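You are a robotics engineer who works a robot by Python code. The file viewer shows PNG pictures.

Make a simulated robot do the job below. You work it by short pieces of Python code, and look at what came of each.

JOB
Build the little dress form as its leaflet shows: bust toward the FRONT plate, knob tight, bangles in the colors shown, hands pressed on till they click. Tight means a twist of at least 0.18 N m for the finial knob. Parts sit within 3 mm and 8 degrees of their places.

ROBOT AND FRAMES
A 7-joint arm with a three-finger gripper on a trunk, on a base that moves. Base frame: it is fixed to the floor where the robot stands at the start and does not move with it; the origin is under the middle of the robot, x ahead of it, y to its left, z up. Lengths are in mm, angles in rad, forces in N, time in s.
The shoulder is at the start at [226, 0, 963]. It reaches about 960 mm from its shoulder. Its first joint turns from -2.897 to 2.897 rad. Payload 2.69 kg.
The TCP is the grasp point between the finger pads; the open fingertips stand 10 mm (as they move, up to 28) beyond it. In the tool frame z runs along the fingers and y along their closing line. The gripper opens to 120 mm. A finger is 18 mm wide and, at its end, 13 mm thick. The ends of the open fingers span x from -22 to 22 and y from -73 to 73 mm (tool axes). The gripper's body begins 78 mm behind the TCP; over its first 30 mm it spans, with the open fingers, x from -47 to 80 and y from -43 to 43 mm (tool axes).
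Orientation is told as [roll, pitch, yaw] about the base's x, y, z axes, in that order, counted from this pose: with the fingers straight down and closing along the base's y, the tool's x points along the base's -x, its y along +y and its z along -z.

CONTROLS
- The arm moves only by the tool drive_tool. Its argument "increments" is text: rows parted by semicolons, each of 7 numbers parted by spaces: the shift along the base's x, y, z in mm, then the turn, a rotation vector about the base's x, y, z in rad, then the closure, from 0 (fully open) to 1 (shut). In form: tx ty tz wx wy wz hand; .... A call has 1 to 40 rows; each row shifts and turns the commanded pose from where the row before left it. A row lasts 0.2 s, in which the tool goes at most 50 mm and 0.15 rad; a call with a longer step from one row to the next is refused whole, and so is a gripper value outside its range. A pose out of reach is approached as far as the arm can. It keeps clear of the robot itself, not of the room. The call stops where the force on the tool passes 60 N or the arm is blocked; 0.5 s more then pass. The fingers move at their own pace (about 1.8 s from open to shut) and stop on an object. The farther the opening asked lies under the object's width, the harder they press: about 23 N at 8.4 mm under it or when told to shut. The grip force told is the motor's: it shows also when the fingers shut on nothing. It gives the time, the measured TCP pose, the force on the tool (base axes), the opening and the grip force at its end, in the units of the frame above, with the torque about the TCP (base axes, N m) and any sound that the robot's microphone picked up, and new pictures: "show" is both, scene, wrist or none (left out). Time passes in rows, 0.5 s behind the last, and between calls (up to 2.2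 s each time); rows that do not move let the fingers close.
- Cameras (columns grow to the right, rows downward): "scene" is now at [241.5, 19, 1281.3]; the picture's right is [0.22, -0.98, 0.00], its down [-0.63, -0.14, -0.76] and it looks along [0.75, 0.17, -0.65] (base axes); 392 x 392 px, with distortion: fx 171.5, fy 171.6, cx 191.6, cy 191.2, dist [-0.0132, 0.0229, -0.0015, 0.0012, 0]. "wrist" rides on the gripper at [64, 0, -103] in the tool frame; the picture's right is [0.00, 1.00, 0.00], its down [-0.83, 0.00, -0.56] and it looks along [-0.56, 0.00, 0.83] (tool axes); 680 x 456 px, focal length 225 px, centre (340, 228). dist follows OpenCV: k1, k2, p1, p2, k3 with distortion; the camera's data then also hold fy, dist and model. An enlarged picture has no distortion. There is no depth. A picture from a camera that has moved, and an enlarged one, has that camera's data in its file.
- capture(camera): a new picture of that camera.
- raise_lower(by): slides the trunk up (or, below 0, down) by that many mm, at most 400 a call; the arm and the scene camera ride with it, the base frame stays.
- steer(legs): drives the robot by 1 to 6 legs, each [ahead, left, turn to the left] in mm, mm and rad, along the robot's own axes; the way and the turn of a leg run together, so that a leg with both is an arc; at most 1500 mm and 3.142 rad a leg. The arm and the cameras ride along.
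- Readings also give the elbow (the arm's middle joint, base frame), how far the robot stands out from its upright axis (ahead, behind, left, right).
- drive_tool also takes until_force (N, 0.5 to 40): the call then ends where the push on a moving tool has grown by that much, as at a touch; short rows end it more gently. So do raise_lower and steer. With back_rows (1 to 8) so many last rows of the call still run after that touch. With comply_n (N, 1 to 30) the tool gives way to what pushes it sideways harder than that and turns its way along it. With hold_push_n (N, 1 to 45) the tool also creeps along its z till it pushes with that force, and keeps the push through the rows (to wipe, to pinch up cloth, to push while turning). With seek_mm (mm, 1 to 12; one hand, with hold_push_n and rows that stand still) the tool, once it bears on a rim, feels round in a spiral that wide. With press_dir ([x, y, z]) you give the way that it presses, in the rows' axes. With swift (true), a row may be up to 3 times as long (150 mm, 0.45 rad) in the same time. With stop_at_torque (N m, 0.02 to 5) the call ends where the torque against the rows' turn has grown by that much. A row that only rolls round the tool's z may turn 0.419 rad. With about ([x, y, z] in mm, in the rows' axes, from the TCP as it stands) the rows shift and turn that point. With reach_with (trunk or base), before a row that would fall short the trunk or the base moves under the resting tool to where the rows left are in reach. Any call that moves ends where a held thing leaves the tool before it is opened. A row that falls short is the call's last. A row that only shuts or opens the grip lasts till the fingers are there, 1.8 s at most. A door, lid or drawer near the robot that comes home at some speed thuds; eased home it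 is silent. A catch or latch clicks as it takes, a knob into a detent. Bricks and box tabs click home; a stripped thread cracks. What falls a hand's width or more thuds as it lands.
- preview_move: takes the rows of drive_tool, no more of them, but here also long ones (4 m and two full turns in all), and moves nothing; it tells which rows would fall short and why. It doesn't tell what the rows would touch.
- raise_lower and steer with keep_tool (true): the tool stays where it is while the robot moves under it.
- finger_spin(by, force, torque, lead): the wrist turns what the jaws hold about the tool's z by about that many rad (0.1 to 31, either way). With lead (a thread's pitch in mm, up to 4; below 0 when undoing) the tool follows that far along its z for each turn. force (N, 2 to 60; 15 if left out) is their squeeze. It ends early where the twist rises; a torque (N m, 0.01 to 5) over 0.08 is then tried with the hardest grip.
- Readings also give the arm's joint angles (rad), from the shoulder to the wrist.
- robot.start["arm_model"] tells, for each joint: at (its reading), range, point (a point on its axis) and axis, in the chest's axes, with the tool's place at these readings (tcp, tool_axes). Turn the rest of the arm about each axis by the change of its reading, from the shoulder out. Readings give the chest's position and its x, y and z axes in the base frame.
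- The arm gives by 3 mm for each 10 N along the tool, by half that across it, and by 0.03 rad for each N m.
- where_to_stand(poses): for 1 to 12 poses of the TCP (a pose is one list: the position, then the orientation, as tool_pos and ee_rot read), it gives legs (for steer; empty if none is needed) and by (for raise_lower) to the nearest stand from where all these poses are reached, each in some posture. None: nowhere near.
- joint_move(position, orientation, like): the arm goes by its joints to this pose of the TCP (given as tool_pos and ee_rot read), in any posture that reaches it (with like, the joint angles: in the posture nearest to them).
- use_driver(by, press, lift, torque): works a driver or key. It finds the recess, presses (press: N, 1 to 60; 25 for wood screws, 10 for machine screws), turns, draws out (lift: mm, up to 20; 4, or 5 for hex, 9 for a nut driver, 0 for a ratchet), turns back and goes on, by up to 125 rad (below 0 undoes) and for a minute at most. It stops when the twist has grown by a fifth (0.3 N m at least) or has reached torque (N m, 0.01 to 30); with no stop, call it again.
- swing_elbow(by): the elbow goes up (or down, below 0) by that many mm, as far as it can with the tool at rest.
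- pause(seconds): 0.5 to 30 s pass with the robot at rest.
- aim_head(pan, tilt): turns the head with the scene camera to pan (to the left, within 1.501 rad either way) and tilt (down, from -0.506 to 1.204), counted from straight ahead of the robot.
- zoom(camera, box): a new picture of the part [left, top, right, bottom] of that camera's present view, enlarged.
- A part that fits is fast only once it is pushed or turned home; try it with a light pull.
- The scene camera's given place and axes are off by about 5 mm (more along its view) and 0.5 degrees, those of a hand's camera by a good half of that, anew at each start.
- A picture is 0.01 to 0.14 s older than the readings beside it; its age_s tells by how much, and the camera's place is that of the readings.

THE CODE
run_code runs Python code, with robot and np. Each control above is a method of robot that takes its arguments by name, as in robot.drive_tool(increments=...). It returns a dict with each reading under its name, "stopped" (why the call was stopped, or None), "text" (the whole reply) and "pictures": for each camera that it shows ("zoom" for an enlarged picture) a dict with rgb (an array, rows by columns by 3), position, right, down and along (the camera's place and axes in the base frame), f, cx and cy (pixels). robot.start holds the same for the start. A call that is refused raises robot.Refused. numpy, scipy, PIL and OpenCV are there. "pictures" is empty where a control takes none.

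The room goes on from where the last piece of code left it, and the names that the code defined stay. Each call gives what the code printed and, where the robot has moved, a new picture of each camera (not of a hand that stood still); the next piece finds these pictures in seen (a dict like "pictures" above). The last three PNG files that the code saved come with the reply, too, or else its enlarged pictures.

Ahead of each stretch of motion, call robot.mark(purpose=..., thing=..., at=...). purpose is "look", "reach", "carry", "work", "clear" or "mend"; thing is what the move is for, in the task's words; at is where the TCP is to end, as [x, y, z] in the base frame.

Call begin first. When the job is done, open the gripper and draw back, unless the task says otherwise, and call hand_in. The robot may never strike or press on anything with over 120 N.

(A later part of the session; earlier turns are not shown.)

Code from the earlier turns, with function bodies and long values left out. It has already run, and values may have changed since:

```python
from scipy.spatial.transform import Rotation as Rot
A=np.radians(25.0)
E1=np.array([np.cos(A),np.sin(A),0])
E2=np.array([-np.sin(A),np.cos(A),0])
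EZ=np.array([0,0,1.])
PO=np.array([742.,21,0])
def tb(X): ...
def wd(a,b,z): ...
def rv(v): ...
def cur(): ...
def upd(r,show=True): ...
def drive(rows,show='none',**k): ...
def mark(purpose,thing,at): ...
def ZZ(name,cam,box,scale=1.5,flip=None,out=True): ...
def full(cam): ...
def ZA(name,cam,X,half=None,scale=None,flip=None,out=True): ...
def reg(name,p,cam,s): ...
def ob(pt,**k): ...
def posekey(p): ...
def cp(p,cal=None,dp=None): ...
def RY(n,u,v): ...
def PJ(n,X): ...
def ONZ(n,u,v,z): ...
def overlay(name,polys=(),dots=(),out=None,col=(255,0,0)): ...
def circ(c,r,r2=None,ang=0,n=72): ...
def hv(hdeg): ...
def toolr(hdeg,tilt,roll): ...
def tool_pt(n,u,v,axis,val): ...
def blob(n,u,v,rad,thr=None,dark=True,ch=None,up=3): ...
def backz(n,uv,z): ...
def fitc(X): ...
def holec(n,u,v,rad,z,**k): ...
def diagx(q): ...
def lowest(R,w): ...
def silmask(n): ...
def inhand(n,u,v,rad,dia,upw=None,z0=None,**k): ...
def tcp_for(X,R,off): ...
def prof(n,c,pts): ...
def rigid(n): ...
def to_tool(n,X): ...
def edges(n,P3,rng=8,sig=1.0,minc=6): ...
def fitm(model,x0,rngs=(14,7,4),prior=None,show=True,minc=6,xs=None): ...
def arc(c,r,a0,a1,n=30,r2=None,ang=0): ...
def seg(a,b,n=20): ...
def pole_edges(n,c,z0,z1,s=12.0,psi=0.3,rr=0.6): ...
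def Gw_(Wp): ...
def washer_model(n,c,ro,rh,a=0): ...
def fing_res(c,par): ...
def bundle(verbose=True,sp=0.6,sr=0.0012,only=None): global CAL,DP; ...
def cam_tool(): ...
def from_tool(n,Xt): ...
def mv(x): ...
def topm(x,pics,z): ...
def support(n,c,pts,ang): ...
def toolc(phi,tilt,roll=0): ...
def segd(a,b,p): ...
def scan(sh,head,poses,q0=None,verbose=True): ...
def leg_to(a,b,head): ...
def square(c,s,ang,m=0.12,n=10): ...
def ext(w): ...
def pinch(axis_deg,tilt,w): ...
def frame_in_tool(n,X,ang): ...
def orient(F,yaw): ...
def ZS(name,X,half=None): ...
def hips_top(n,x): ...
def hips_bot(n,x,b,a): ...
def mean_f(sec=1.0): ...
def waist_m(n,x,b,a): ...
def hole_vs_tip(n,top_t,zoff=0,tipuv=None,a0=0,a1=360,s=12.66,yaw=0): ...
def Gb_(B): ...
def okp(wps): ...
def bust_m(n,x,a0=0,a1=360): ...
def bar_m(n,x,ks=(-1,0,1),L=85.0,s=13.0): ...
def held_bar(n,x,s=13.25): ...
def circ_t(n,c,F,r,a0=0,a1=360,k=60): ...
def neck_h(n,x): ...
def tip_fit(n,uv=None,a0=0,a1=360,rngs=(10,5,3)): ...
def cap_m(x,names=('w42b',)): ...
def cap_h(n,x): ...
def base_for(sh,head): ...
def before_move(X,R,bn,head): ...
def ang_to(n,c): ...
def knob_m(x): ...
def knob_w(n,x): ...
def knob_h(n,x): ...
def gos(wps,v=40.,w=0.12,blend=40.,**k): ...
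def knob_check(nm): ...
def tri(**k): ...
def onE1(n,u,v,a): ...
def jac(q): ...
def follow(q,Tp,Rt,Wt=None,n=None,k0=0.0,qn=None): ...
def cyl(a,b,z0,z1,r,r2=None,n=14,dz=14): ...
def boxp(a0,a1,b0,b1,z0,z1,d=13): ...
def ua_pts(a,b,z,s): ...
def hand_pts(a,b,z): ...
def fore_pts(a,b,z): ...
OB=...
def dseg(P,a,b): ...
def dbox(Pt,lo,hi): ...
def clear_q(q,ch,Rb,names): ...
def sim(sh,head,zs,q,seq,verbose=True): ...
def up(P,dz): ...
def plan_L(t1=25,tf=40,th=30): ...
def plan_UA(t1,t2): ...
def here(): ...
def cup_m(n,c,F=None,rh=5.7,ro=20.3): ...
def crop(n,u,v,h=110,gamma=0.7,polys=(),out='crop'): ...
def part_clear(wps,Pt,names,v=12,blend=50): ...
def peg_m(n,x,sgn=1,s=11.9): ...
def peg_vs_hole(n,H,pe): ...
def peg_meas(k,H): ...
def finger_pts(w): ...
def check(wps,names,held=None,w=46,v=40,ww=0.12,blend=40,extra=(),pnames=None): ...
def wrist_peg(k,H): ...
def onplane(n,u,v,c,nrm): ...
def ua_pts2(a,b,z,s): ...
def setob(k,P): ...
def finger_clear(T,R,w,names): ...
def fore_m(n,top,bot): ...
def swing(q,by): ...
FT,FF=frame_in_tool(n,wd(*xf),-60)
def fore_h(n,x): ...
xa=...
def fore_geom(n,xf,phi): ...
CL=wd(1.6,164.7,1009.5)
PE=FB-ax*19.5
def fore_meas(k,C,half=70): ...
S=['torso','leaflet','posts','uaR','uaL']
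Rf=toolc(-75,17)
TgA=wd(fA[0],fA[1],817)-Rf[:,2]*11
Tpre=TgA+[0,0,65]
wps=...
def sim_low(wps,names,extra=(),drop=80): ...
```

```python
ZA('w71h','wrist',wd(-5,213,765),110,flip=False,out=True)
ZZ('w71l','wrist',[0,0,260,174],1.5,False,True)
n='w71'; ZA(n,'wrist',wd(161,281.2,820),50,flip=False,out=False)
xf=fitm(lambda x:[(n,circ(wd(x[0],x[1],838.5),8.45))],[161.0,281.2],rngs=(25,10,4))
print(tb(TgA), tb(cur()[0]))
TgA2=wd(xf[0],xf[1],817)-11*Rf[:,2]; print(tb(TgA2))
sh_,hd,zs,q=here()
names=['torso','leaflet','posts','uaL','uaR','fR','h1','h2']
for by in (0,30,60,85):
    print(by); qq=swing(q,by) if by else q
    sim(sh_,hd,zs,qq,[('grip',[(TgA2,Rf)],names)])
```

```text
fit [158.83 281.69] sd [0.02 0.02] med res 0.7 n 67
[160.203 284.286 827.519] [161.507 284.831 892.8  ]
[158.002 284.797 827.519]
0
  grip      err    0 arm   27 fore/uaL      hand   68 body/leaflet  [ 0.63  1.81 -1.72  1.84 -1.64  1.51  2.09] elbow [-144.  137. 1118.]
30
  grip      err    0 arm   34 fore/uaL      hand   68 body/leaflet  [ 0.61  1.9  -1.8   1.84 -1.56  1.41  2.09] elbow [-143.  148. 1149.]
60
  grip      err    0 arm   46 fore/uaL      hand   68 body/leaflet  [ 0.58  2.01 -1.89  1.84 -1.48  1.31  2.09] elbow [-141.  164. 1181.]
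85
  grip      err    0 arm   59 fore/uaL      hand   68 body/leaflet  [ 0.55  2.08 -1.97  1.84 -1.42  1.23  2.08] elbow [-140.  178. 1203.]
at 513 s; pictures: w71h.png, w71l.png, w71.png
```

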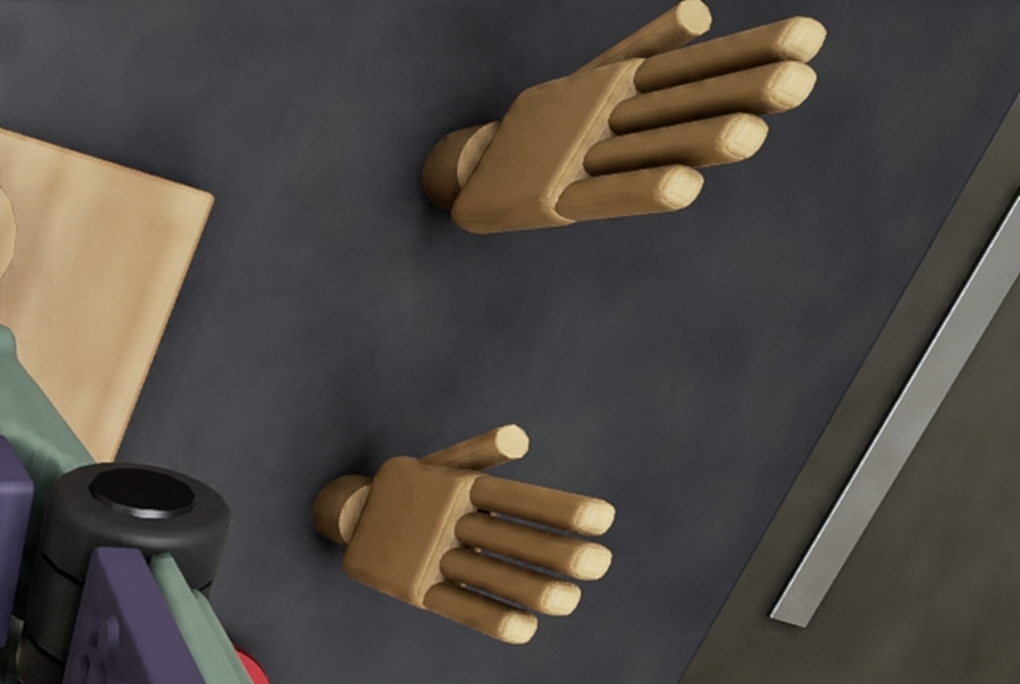

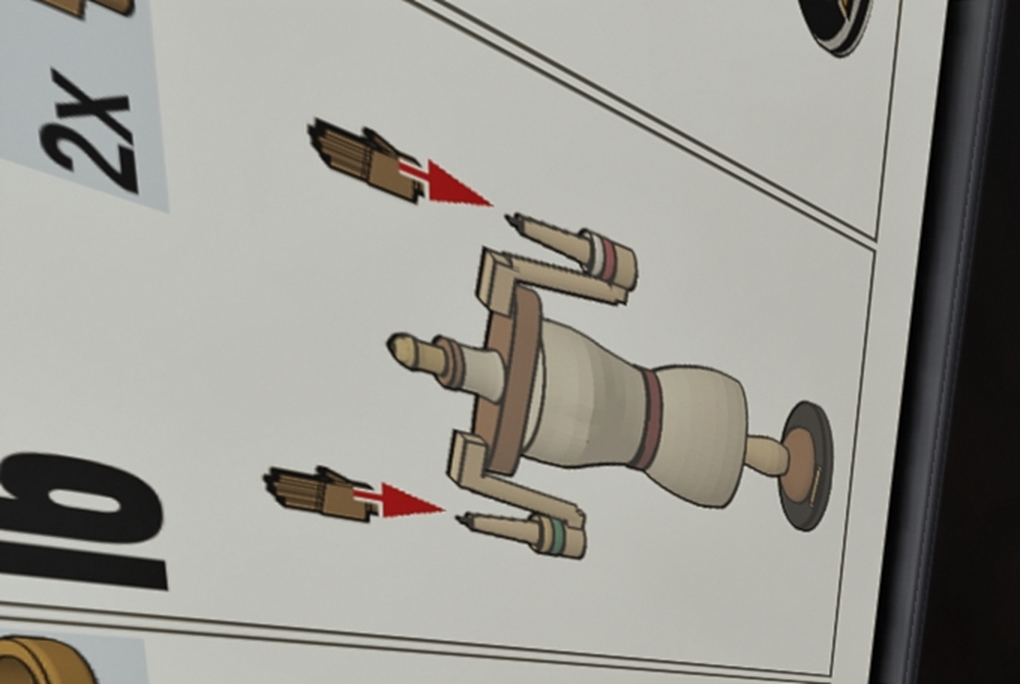

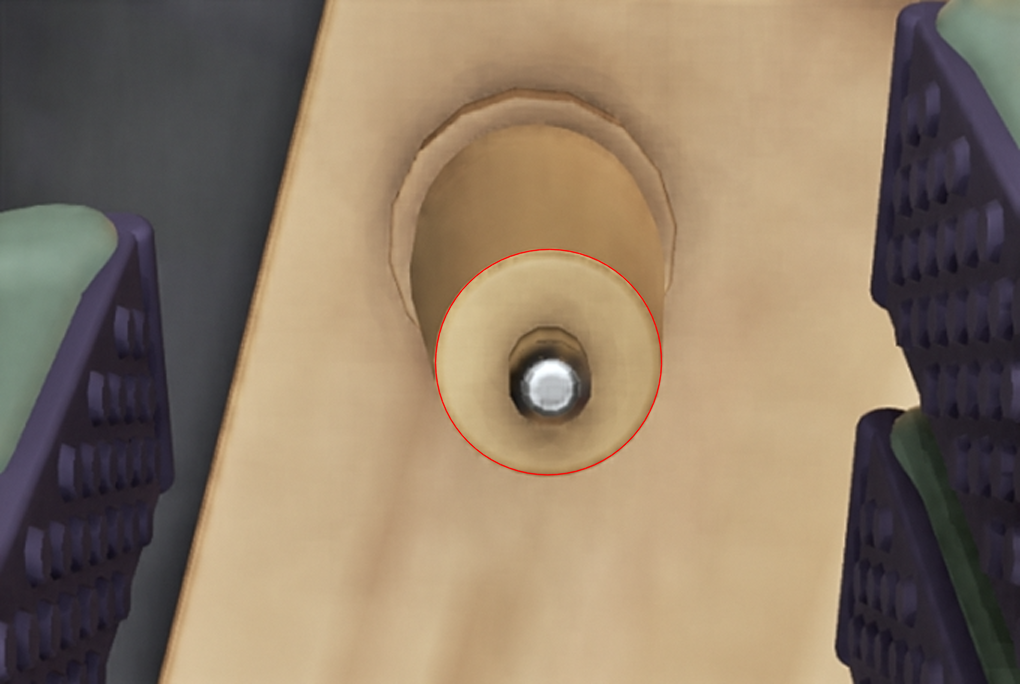

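```python
print(list(OB.keys()))
for ph in (-75,-85,-90):
    Rl=toolc(ph,17)
    TL=wd(1.6,164.7,1073)-11*Rl[:,2]
    for by in (-40,0,60):
        qq=swing(q,by) if by else q
        print(ph,by)
        sim(sh_,hd,zs,qq,[('grip',[(TgA2,Rf)],names),('lift',[(TgA2+[0,0,60],Rf),(wd(100,250,1040),Rf),(TL+[0,0,45]+E2*15,Rl)],names),('place',[(TL+[0,0,25],Rl),(TL,Rl)],names)])
```

```text
['torso', 'leaflet', 'table', 'posts', 'ua1', 'ua2', 'fA', 'fB', 'h1', 'h2', 'uaR', 'uaL', 'fR', 'fL', 'hR', 'hL']
-75 -40
  grip      err    0 arm    8 fore/uaL      hand   68 body/leaflet  [ 0.64  1.67 -1.61  1.84 -1.74  1.65  2.07] elbow [-144.  128. 1074.]
  lift      err    0 arm   23 fore/uaL      hand   79 body/leaflet  [ 1.13  1.99 -0.99  1.85 -1.28  2.01  1.72] elbow [-313.  105. 1204.]
  place     err    0 arm  132 fore/uaL      hand   61 body/uaL      [ 1.17  1.92 -1.05  1.93 -1.34  1.95  1.73] elbow [-323.   93. 1178.]
-75 0
  grip      err    0 arm   27 fore/uaL      hand   68 body/leaflet  [ 0.63  1.81 -1.72  1.84 -1.64  1.51  2.09] elbow [-144.  137. 1118.]
  lift      err    0 arm   30 fore/uaL      hand   79 body/leaflet  [ 1.2   2.08 -1.05  1.85 -1.21  1.91  1.69] elbow [-332.  119. 1231.]
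  place     err    0 arm  142 fore/uaL      hand   61 body/uaL      [ 1.22  2.02 -1.11  1.93 -1.28  1.85  1.7 ] elbow [-340.  106. 1209.]
-75 60
  grip      err    0 arm   46 fore/uaL      hand   68 body/leaflet  [ 0.58  2.01 -1.89  1.84 -1.48  1.31  2.09] elbow [-141.  164. 1181.]
  lift      err    0 arm   56 fore/uaL      hand   79 body/leaflet  [ 1.24  2.16 -1.08  1.85 -1.16  1.83  1.65] elbow [-345.  134. 1253.]
  place     err    0 arm  148 fore/uaL      hand   61 body/uaL      [ 1.27  2.1  -1.15  1.93 -1.22  1.76  1.67] elbow [-352.  120. 1233.]
-85 -40
  grip      err    0 arm    8 fore/uaL      hand   68 body/leaflet  [ 0.64  1.67 -1.61  1.84 -1.74  1.65  2.07] elbow [-144.  128. 1074.]
  lift      err    0 arm   23 fore/uaL      hand   79 body/leaflet  [ 1.13  2.04 -1.04  1.82 -1.25  2.01  1.88] elbow [-310.  113. 1218.]
  place     err    0 arm  132 fore/uaL      hand   63 body/uaL      [ 1.16  1.97 -1.1   1.9  -1.31  1.95  1.89] elbow [-319.  100. 1194.]
-85 0
  grip      err    0 arm   27 fore/uaL      hand   68 body/leaflet  [ 0.63  1.81 -1.72  1.84 -1.64  1.51  2.09] elbow [-144.  137. 1118.]
  lift      err    0 arm   30 fore/uaL      hand   79 body/leaflet  [ 1.18  2.12 -1.09  1.82 -1.19  1.92  1.85] elbow [-325.  127. 1242.]
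  place     err    0 arm  141 fore/uaL      hand   63 body/uaL      [ 1.2   2.06 -1.15  1.9  -1.25  1.86  1.86] elbow [-333.  113. 1220.]
-85 60
  grip      err    0 arm   46 fore/uaL      hand   68 body/leaflet  [ 0.58  2.01 -1.89  1.84 -1.48  1.31  2.09] elbow [-141.  164. 1181.]
  lift      err    0 arm   56 fore/uaL      hand   79 body/leaflet  [ 1.2   2.16 -1.11  1.82 -1.16  1.88  1.83] elbow [-332.  135. 1253.]
  place     err    0 arm  145 fore/uaL      hand   63 body/uaL      [ 1.23  2.1  -1.17  1.9  -1.22  1.81  1.84] elbow [-339.  121. 1233.]
-90 -40
  grip      err    0 arm    8 fore/uaL      hand   68 body/leaflet  [ 0.64  1.67 -1.61  1.84 -1.74  1.65  2.07] elbow [-144.  128. 1074.]
  lift      err    0 arm   23 fore/uaL      hand   79 body/leaflet  [ 1.12  2.06 -1.06  1.81 -1.23  2.01  1.96] elbow [-308.  117. 1224.]
  place     err    0 arm  132 fore/uaL      hand   63 body/uaL      [ 1.15  1.99 -1.12  1.89 -1.29  1.95  1.97] elbow [-317.  104. 1201.]
-90 0
  grip      err    0 arm   27 fore/uaL      hand   68 body/leaflet  [ 0.63  1.81 -1.72  1.84 -1.64  1.51  2.09] elbow [-144.  137. 1118.]
  lift      err    0 arm   30 fore/uaL      hand   79 body/leaflet  [ 1.17  2.14 -1.11  1.81 -1.17  1.93  1.92] elbow [-322.  130. 1246.]
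  place     err    0 arm  141 fore/uaL      hand   63 body/uaL      [ 1.19  2.08 -1.17  1.89 -1.24  1.86  1.94] elbow [-329.  116. 1226.]
-90 60
  grip      err    0 arm   46 fore/uaL      hand   68 body/leaflet  [ 0.58  2.01 -1.89  1.84 -1.48  1.31  2.09] elbow [-141.  164. 1181.]
  lift      err    0 arm   56 fore/uaL      hand   79 body/leaflet  [ 1.18  2.16 -1.12  1.81 -1.16  1.9   1.91] elbow [-326.  135. 1253.]
  place     err    0 arm  143 fore/uaL      hand   63 body/uaL      [ 1.21  2.1  -1.18  1.89 -1.22  1.84  1.93] elbow [-332.  120. 1233.]
at 513 s; pictures: none, as the robot has not moved
```

```python
mark('reach','second forearm',TgA2)
r=upd(robot.swing_elbow(by=50))
sh_,hd,zs,q=here(); sim(sh_,hd,zs,q,[('grip',[(TgA2,Rf)],names)])
r=gos([(TgA2+[0,0,30],Rf,0.64),(TgA2,Rf,0.64)],v=20,until_force=3)
n='w72'; ZA(n,'wrist',wd(*xf,825),80,flip=False,out=False)
xf2=fitm(lambda x:[(n,circ(wd(*x),8.45))],[*xf,838.5],rngs=(25,10,4))
print(to_tool(n,wd(*xf2)), FT+xa[:3])
```

```text
t 514.0 tb [161.3 285.1 892.6] rot [0.005, 0.292, 2.273] F [1.1, -0.4, 0.3] M [0.02, 0.03, 0.0] open 42.8 gf 0.0 stop None
   q [0.621, 2.021, -1.731, 1.801, -1.428, 1.454, 2.021] elbow [-153.  157. 1192.] trunk [-615.0, -2.0] {}
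  grip      err    0 arm   37 fore/uaL      hand   68 body/leaflet  [ 0.6   1.94 -1.83  1.84 -1.54  1.37  2.09] elbow [-142.  153. 1161.]
t 517.1 tb [157.3 285.5 827.2] rot [-0.002, 0.298, 2.273] F [0.2, -0.4, -0.7] M [0.01, 0.02, 0.01] open 42.8 gf 0.1 stop None
   q [0.621, 1.845, -1.749, 1.84, -1.614, 1.473, 2.091] elbow [-142.  140. 1130.] trunk [-615.0, -2.0] {"joints allow a turn about the tool's z of": [0.873, -5.061]}
fit [159.06 280.98 840.13] sd [0.03 0.04 0.16] med res 0.43 n 70
[  6.34   -0.105 -10.164] [  6.48    0.544 -10.87 ]
at 517 s; pictures: scene, wrist, w72.png
```

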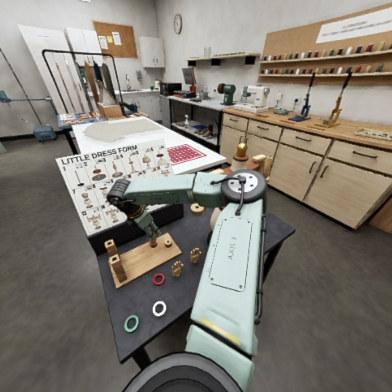

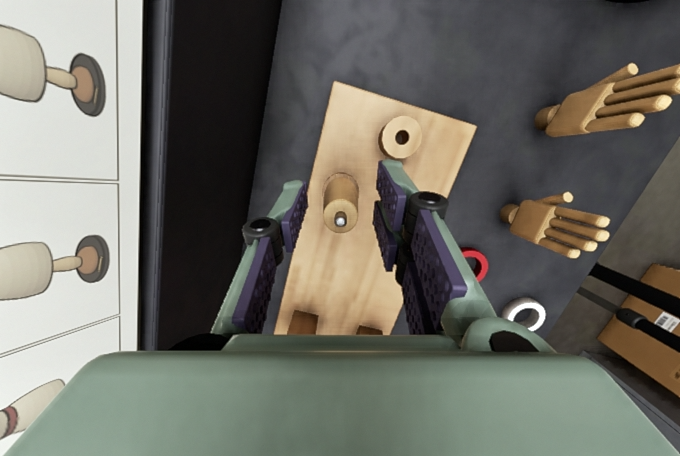

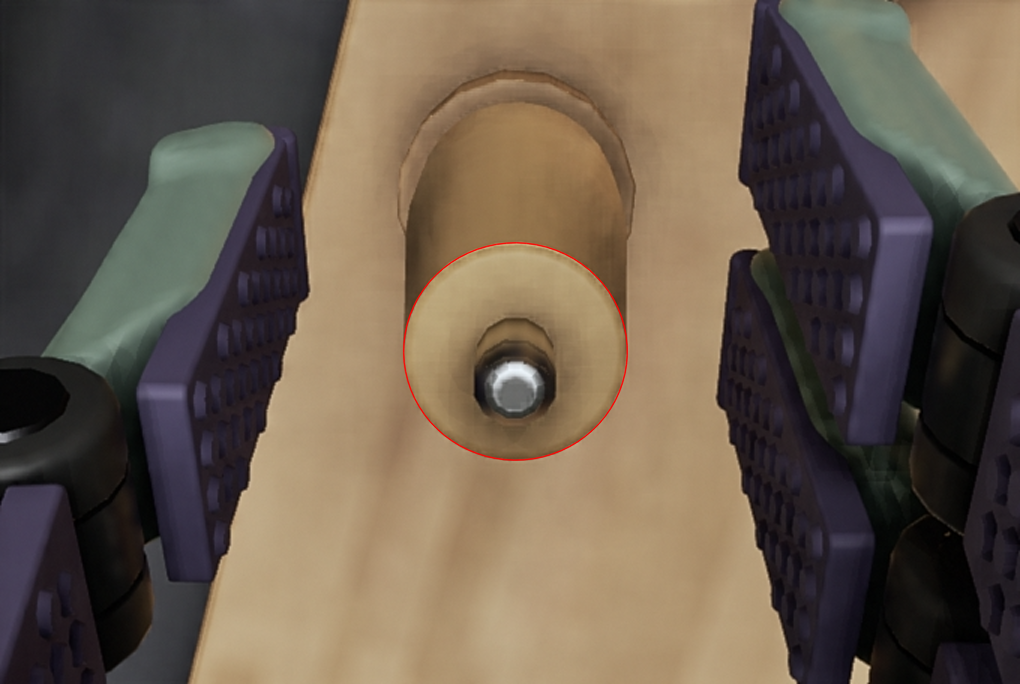

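```python
FT_old,FF_old,xa_old,PE_old=FT.copy(),FF.copy(),xa.copy(),PE.copy()
r=drive([[0,0,0,0,0,0,0.92]])
n='w73'; ZA(n,'wrist',wd(*xf,825),80,flip=False,out=False)
xf3=fitm(lambda x:[(n,circ(wd(*x),8.45))],xf2,rngs=(25,10,4),show=False)
print(to_tool(n,wd(*xf3)))
FT,FF=fore_geom(n,xf3,-75); print(FT,FF, FT_old,FF_old,xa_old,PE_old)
```

```text
t 518.1 tb [157.  285.1 827.1] rot [-0.002, 0.298, 2.273] F [0.2, 0.5, -0.6] M [0.01, -0.04, 0.0] open 22.0 gf 23.0 stop None
   q [0.623, 1.845, -1.749, 1.841, -1.614, 1.473, 2.091] elbow [-143.  138. 1130.] trunk [-615.0, -2.0] {'mean force': [0.32, -0.13, 0.07], "joints allow a turn about the tool's z of": [0.873, -5.061]}
fit [158.11 280.71 840.27] sd [0.02 0.04 0.15] med res 0.41 n 71
[  6.094   0.497 -10.391]
fit [158.8  281.27] sd [0.06 0.05] med res 0.47 n 30
axis [-0.008 -0.006  1.   ]
[-19.873  -0.249  72.959] [[ 0.955  0.012  0.297]
 [ 0.01  -1.     0.009]
 [ 0.298 -0.005 -0.955]] [  6.512   0.534 -10.94 ] [[ 0.956  0.002  0.294]
 [ 0.002 -1.     0.002]
 [ 0.294 -0.002 -0.956]] [-0.032  0.011  0.07   0.009 -0.012 13.362] [-25.666  -0.946  90.891]
at 518 s; pictures: scene, wrist, w73.png
```

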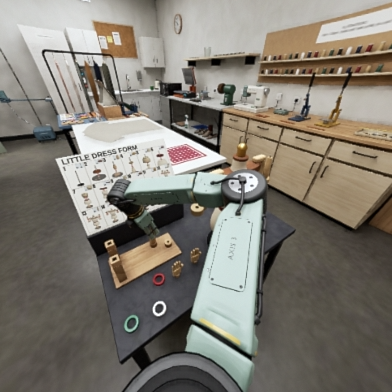

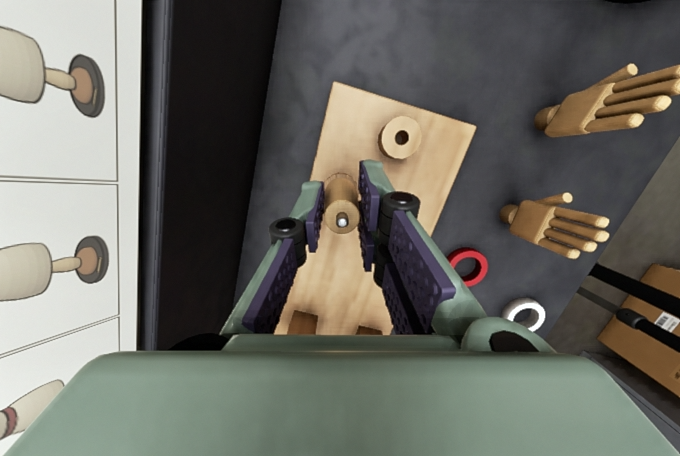

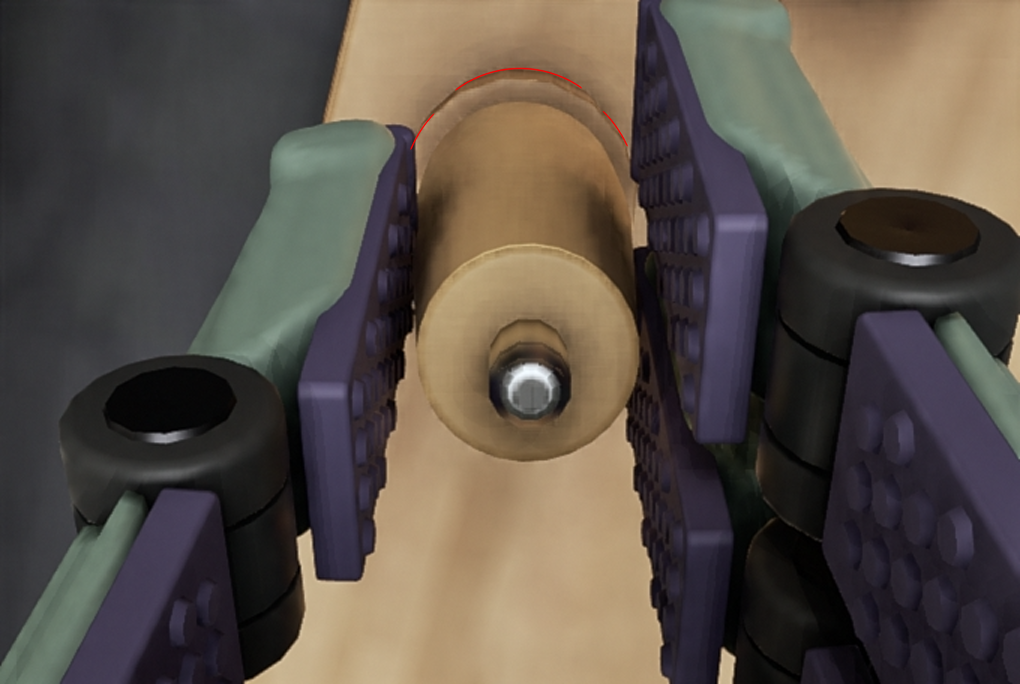

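```python
BT=FT.copy(); FT=to_tool(n,wd(*xf3)); PE=BT-19.5*FF[:,2]; print(FT,PE)
xa=fitm(lambda x:fore_h(n,x),[0,0,0,0,0,13.25],rngs=(12,6,3),xs=[1,1,1,.02,.02,1],minc=2,prior=lambda x:[(x[5]-13.25)/0.1],show=False); print(xa.round(3))
T,R=cur()
mark('carry','second forearm',wd(1.6,167,1082))
r=gos([(T+[0,0,30],None)],v=10,until_force=2.5)
n='w74'; ZA(n,'wrist',wd(*xf,855),80,flip=False,out=False)
xh=fitm(lambda x:fore_h(n,x),xa,rngs=(12,6,3),xs=[1,1,1,.02,.02,1],minc=2,prior=lambda x:[(x[5]-xa[5])/0.02]); print((xh-xa).round(3))
ZS('s74',wd(*xf,790),33)
```

```text
[  6.094   0.497 -10.391] [-25.673  -0.416  91.576]
fit [-0.04 -0.    0.08  0.   -0.01 13.27] sd [0.1  0.02 0.16 0.   0.   0.09] med res 0.27 n 71
[-0.038 -0.004  0.083  0.001 -0.007 13.268]
t 520.0 tb [157.8 283.3 857.1] rot [-0.002, 0.298, 2.273] F [-0.3, -0.3, 0.0] M [0.01, -0.01, -0.01] open 22.0 gf 23.4 stop None
   q [0.637, 1.883, -1.702, 1.836, -1.567, 1.504, 2.066] elbow [-152.  143. 1147.] trunk [-615.0, -2.0] {"joints allow a turn about the tool's z of": [0.873, -5.061]}
fit [ 0.04 -0.    0.08  0.   -0.01 13.27] sd [0.1  0.02 0.16 0.   0.   0.02] med res 0.28 n 71
[ 0.073  0.003 -0.    -0.    -0.002 -0.   ]
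at 520 s; pictures: scene, wrist, w74.png, s74.png
```

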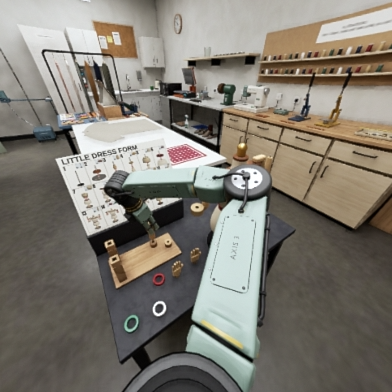

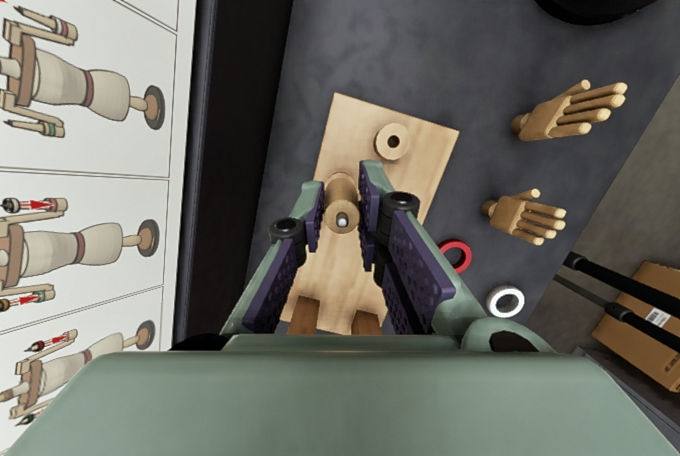

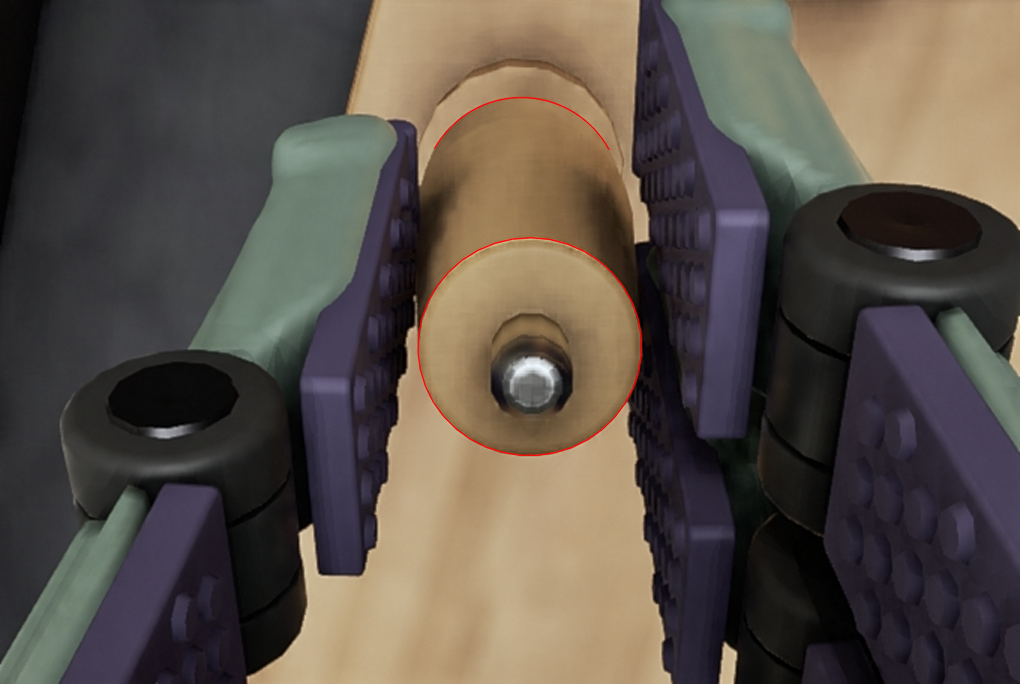

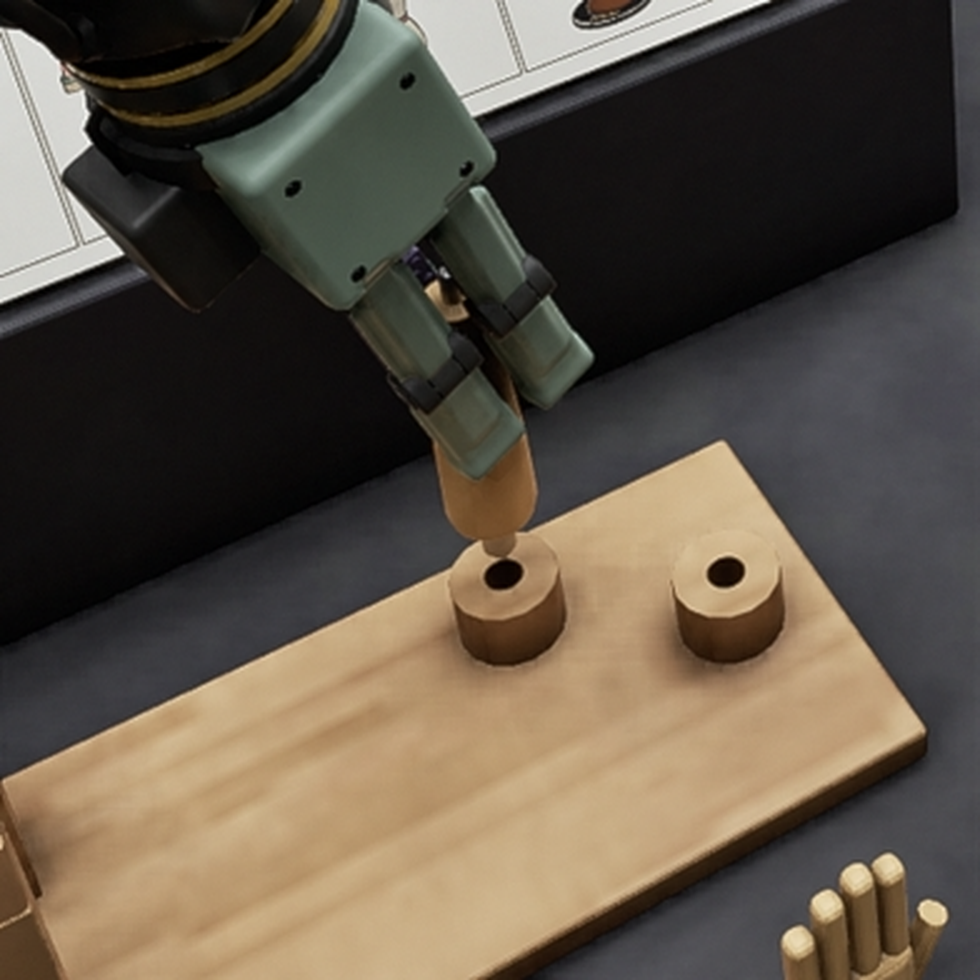

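```python
Rl=rv(np.cross(EZ,E2)*0.02)@orient(FF,-85)
print(tb(PO+Rl@FF[:,2]).round(3), Rot.from_matrix(Rl@toolc(-85,17).T).as_rotvec().round(3))
Th=CL+[0,0,5]-Rl@PE
print(tb(Th))
held=np.array([BT+FF[:,2]*h+13*(np.cos(a)*FF[:,0]+np.sin(a)*FF[:,1]) for h in (0,30,60) for a in np.arange(0,6.28,0.8)]+[PE])
T,R=cur()
wps=[(T+[0,0,50],None),(wd(90,260,1060),None),(Th+[0,0,32]+E2*6,Rl),(Th,Rl)]
check(wps,['torso','leaflet','posts','uaL','h1','h2'],held=held,w=22,v=36)
```

```text
[-0.    0.02  1.  ] [-0.027 -0.004  0.01 ]
[   1.73   169.354 1109.493]
  path      err    0 arm   39 fore/uaL      hand   87 body/uaL      [ 1.2   2.12 -1.13  1.86 -1.22  1.87  1.82] elbow [-332.  125. 1240.]
  fingers [63, 62, 63, 66, 72, 80, 88, 96, 105, 114, 114, 110, 106, 101, 96, 92, 87, 82, 78, 75, 72, 70, 69, 69, 64, 55, 47, 40, 33, 29, 25, 21, 18, 12, 10, 10]
  held [16, 24, 36, 48, 59, 70, 81, 90, 96, 104, 112, 121, 127, 122, 117, 112, 108, 102, 96, 89, 81, 72, 63, 53, 44, 37, 33, 27, 23, 24, 31, 25, 21, 16, 8, 6]
  every row is in reach
at 520 s; pictures: scene, wrist
```

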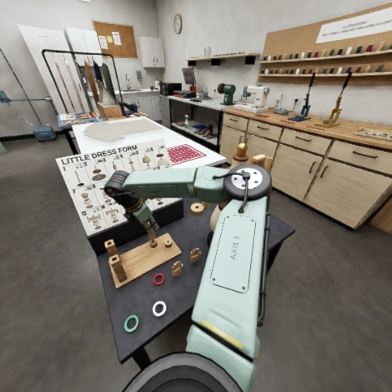

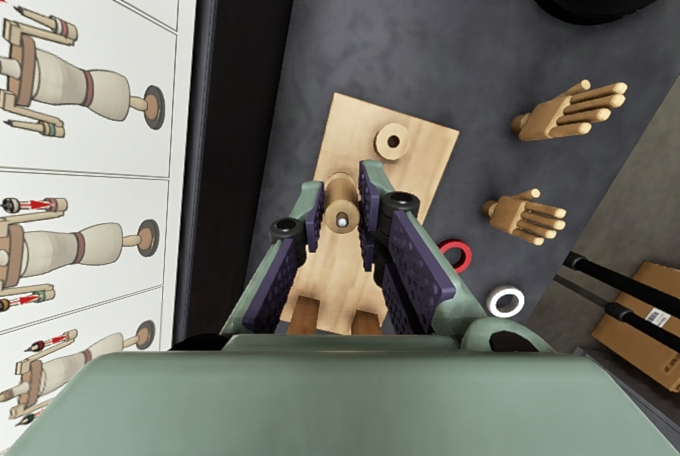

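```python
mark('carry','second forearm',Th-[0,0,27])
r=gos(wps,v=36)
d=fore_meas(75,CL)
```

```text
t 523.3 tb [   1.4  170.9 1110.3] rot [0.007, 0.321, 2.103] F [0.2, -0.1, 0.1] M [0.01, 0.01, 0.04] open 22.0 gf 22.9 stop None
   q [1.178, 2.08, -1.107, 1.861, -1.248, 1.915, 1.843] elbow [-327.  122. 1230.] trunk [-615.0, -2.0] {"joints allow a turn about the tool's z of": [0.349, -4.887]}
fit [  1.46 164.63] sd [0.05 0.04] med res 0.56 n 40
fit [-0.03  0.01  0.19  0.   -0.01 13.25] sd [0.09 0.02 0.14 0.   0.   0.02] med res 0.29 n 70
in hand [ 0.008  0.013  0.104  0.    -0.002 -0.019]
peg end [   3.   166.  1014.9] peg-hole [1.57 1.33]
at 523 s; pictures: scene, wrist, w75.png, s75.png, crop.png
```

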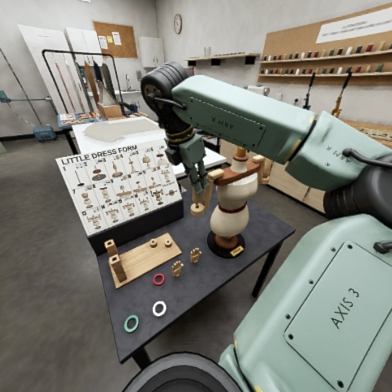

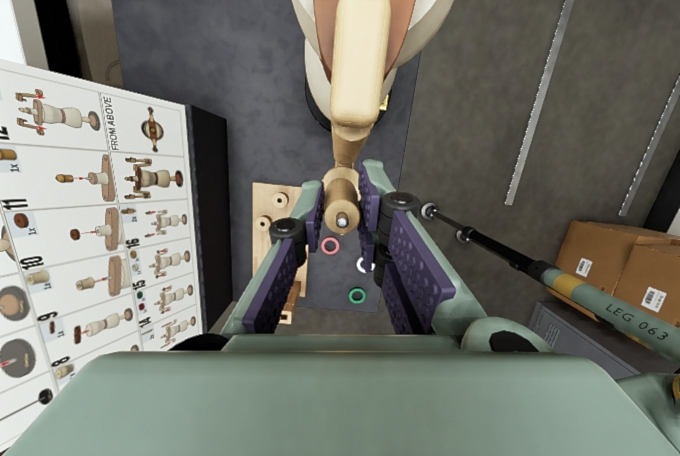

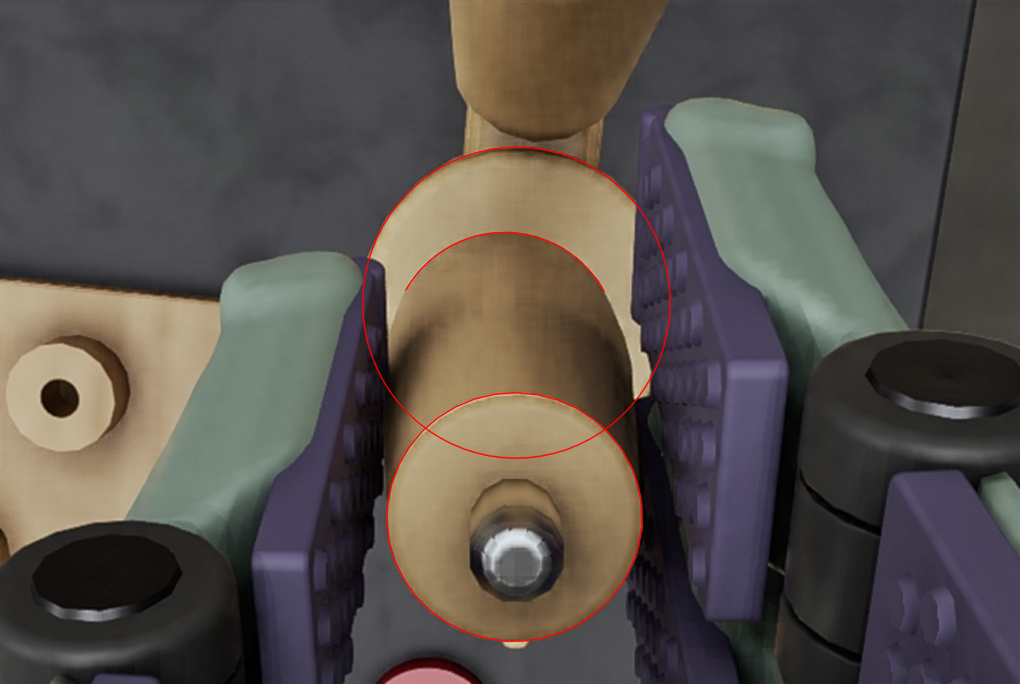

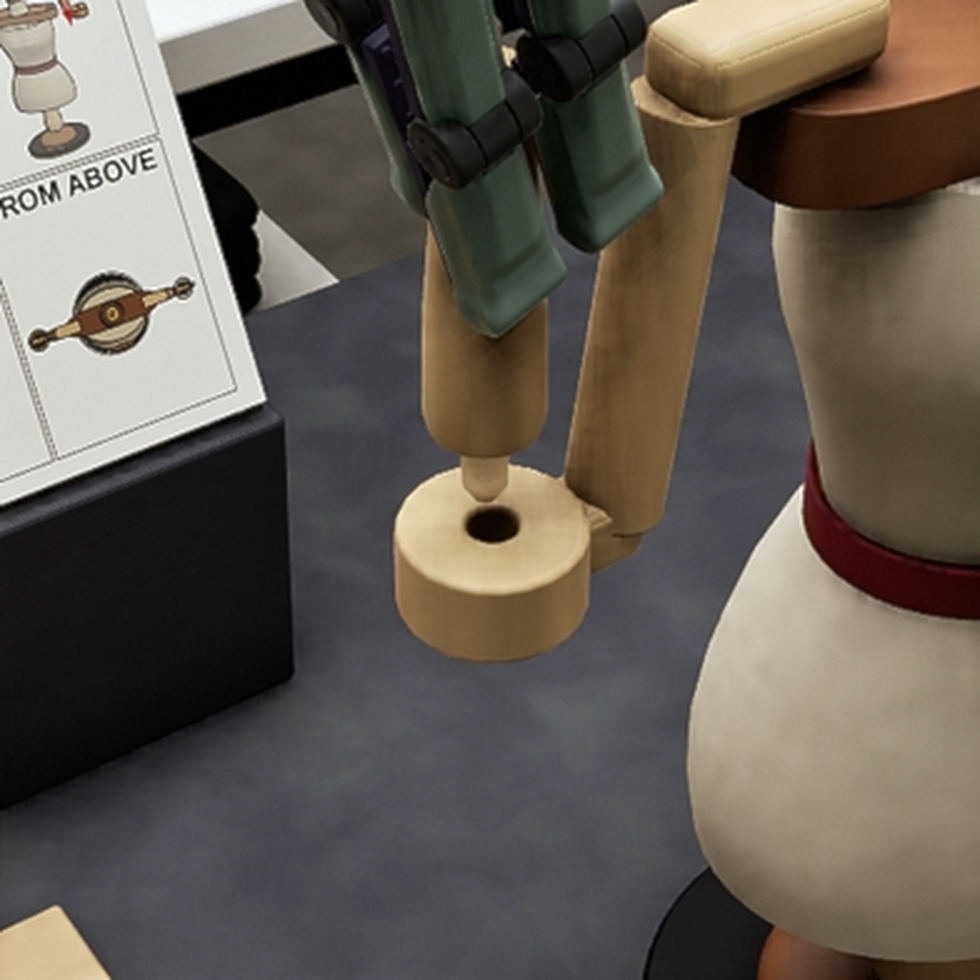

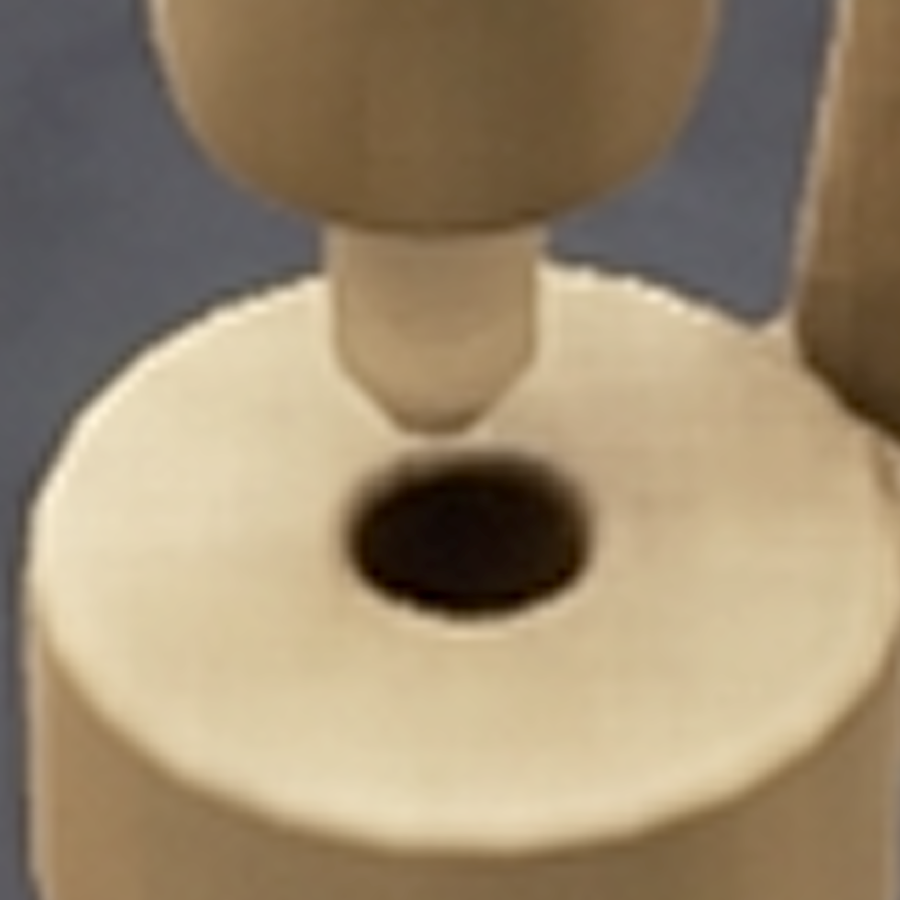

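```python
c=-1.3*E1-0.4*E2
rows=[list(c+[0,0,-2.5])+[0,0,0,0.92]]+[[0,0,-3,0,0,0,0.92]]*2
r=drive(rows,until_force=3)
d=fore_meas(76,CL)
```

```text
t 524.3 tb [   0.5  170.5 1100.6] rot [0.007, 0.321, 2.103] F [0.2, 0.7, -0.4] M [-0.02, 0.02, 0.02] open 22.0 gf 22.6 stop None
   q [1.185, 2.07, -1.115, 1.883, -1.253, 1.904, 1.854] elbow [-327.  114. 1222.] trunk [-615.0, -2.0] {"joints allow a turn about the tool's z of": [0.524, -4.887]}
fit [  0.33 164.38] sd [0.05 0.04] med res 0.58 n 44
fit [-0.02  0.01  0.16  0.   -0.01 13.25] sd [0.09 0.02 0.14 0.   0.   0.02] med res 0.29 n 71
in hand [ 0.017  0.01   0.082  0.    -0.001 -0.019]
peg end [   0.3  165.7 1006.1] peg-hole [-0.    1.28]
at 524 s; pictures: scene, wrist, w76.png, s76.png, crop.png
```

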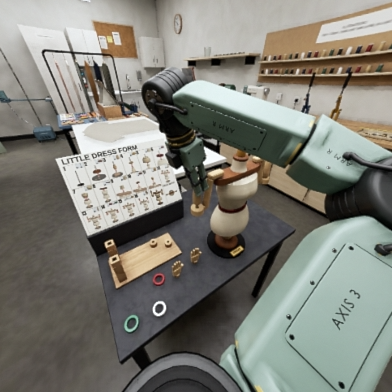

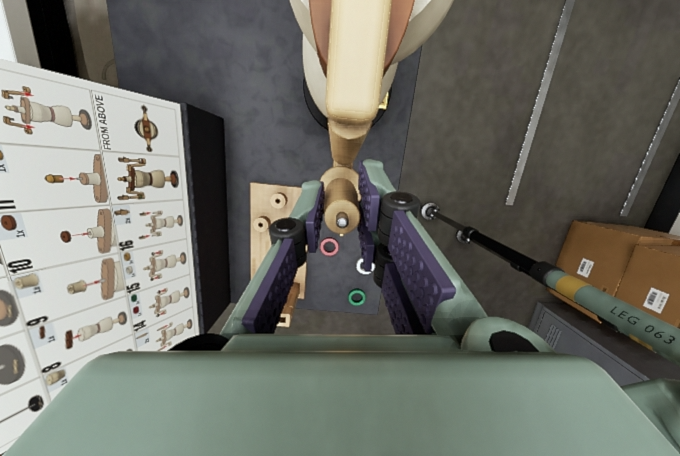

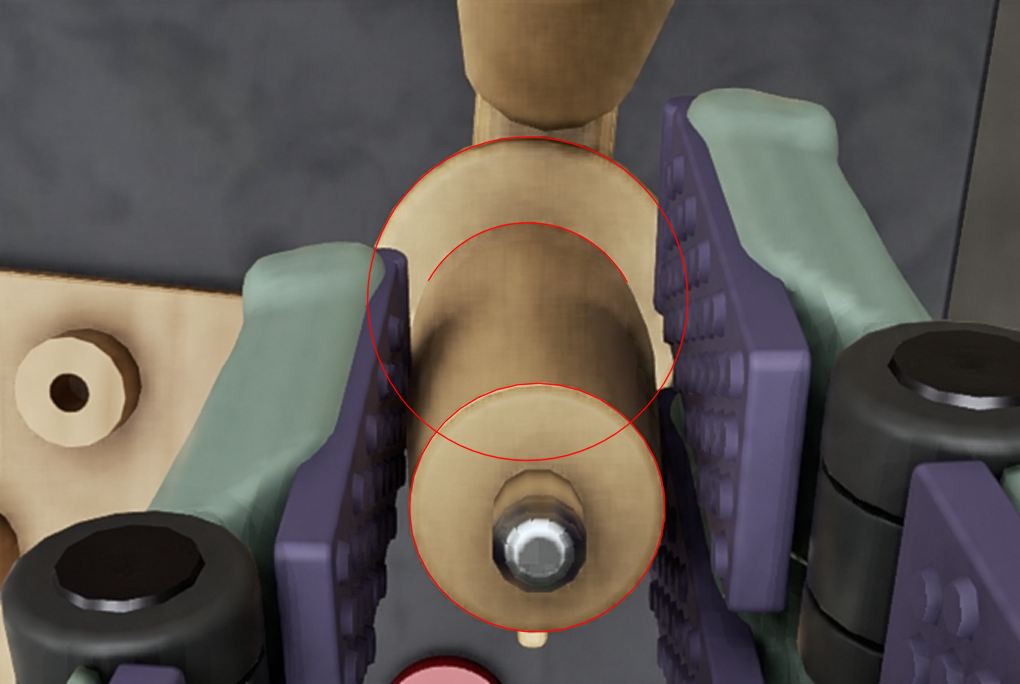

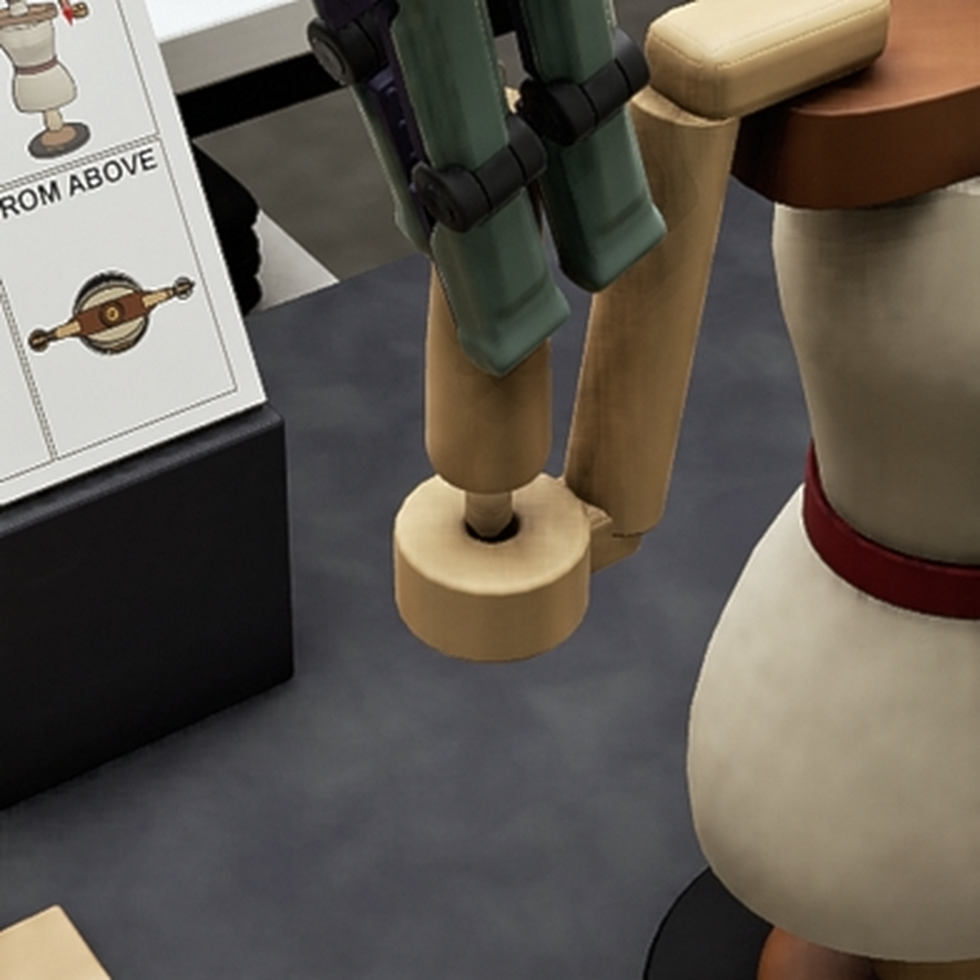

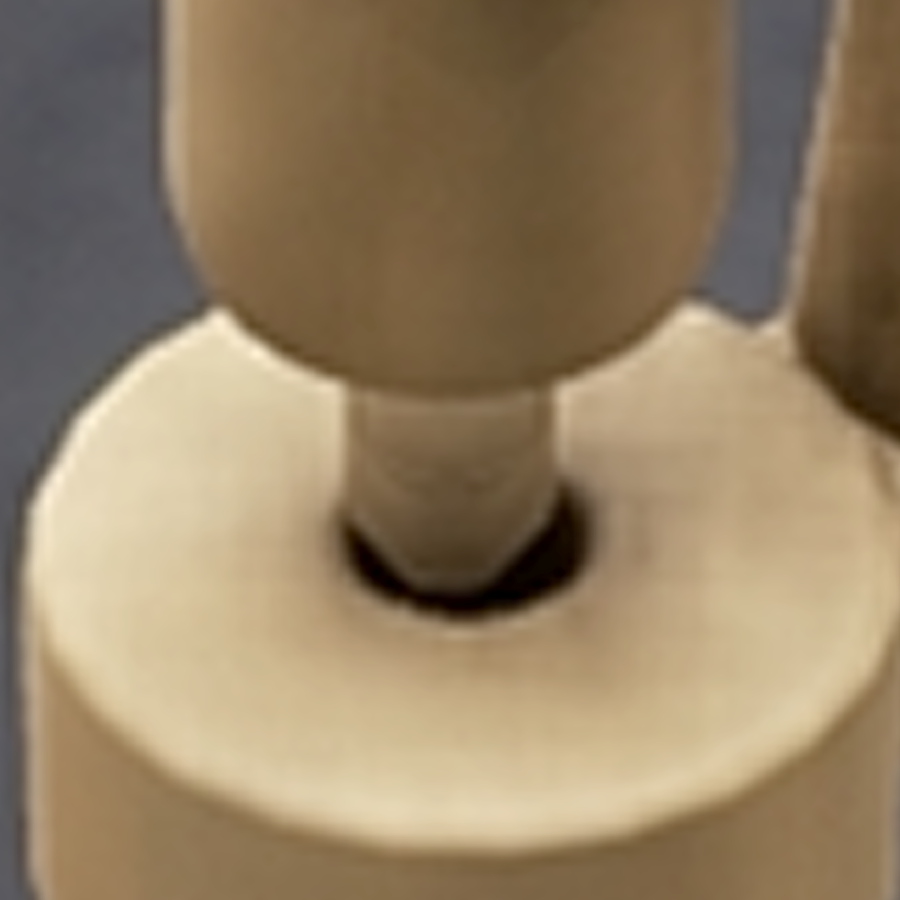

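```python
rows=[list(-0.6*E2+[0,0,-2.0])+[0,0,0,0.92]]+[list(-0.06*E2+[0,0,-3])+[0,0,0,0.92]]*5+[[0,0,-1.5,0,0,0,0.92]]*4
r=drive(rows,until_force=3)
d=fore_meas(77,CL)
```

```text
t 526.6 tb [   1.   168.8 1084.6] rot [0.007, 0.319, 2.103] F [0.2, -0.4, -0.2] M [-0.01, 0.01, 0.03] open 22.0 gf 23.0 stop stopped in row 9: the force on the tool changed by as much as was asked; the commanded pose now lies on the row's line, as far along as the tool got
   q [1.192, 2.051, -1.138, 1.918, -1.272, 1.876, 1.868] elbow [-331.  107. 1221.] trunk [-616.0, -3.0] {"joints allow a turn about the tool's z of": [0.524, -4.887], 'stopped in row 9': "the force on the tool changed by as much as was asked; the commanded pose now lies on the row's line, as far along as the tool got"}
fit [  2.35 164.38] sd [0.06 0.04] med res 0.6 n 35
fit [-0.1   0.    0.15 -0.   -0.01 13.25] sd [0.09 0.02 0.13 0.   0.   0.02] med res 0.29 n 70
in hand [-0.059  0.008  0.072 -0.001  0.    -0.018]
peg end [  2.4 164.2 988.1] peg-hole [ 0.07 -0.18]
at 527 s; pictures: scene, wrist, w77.png, s77.png, crop.png
```

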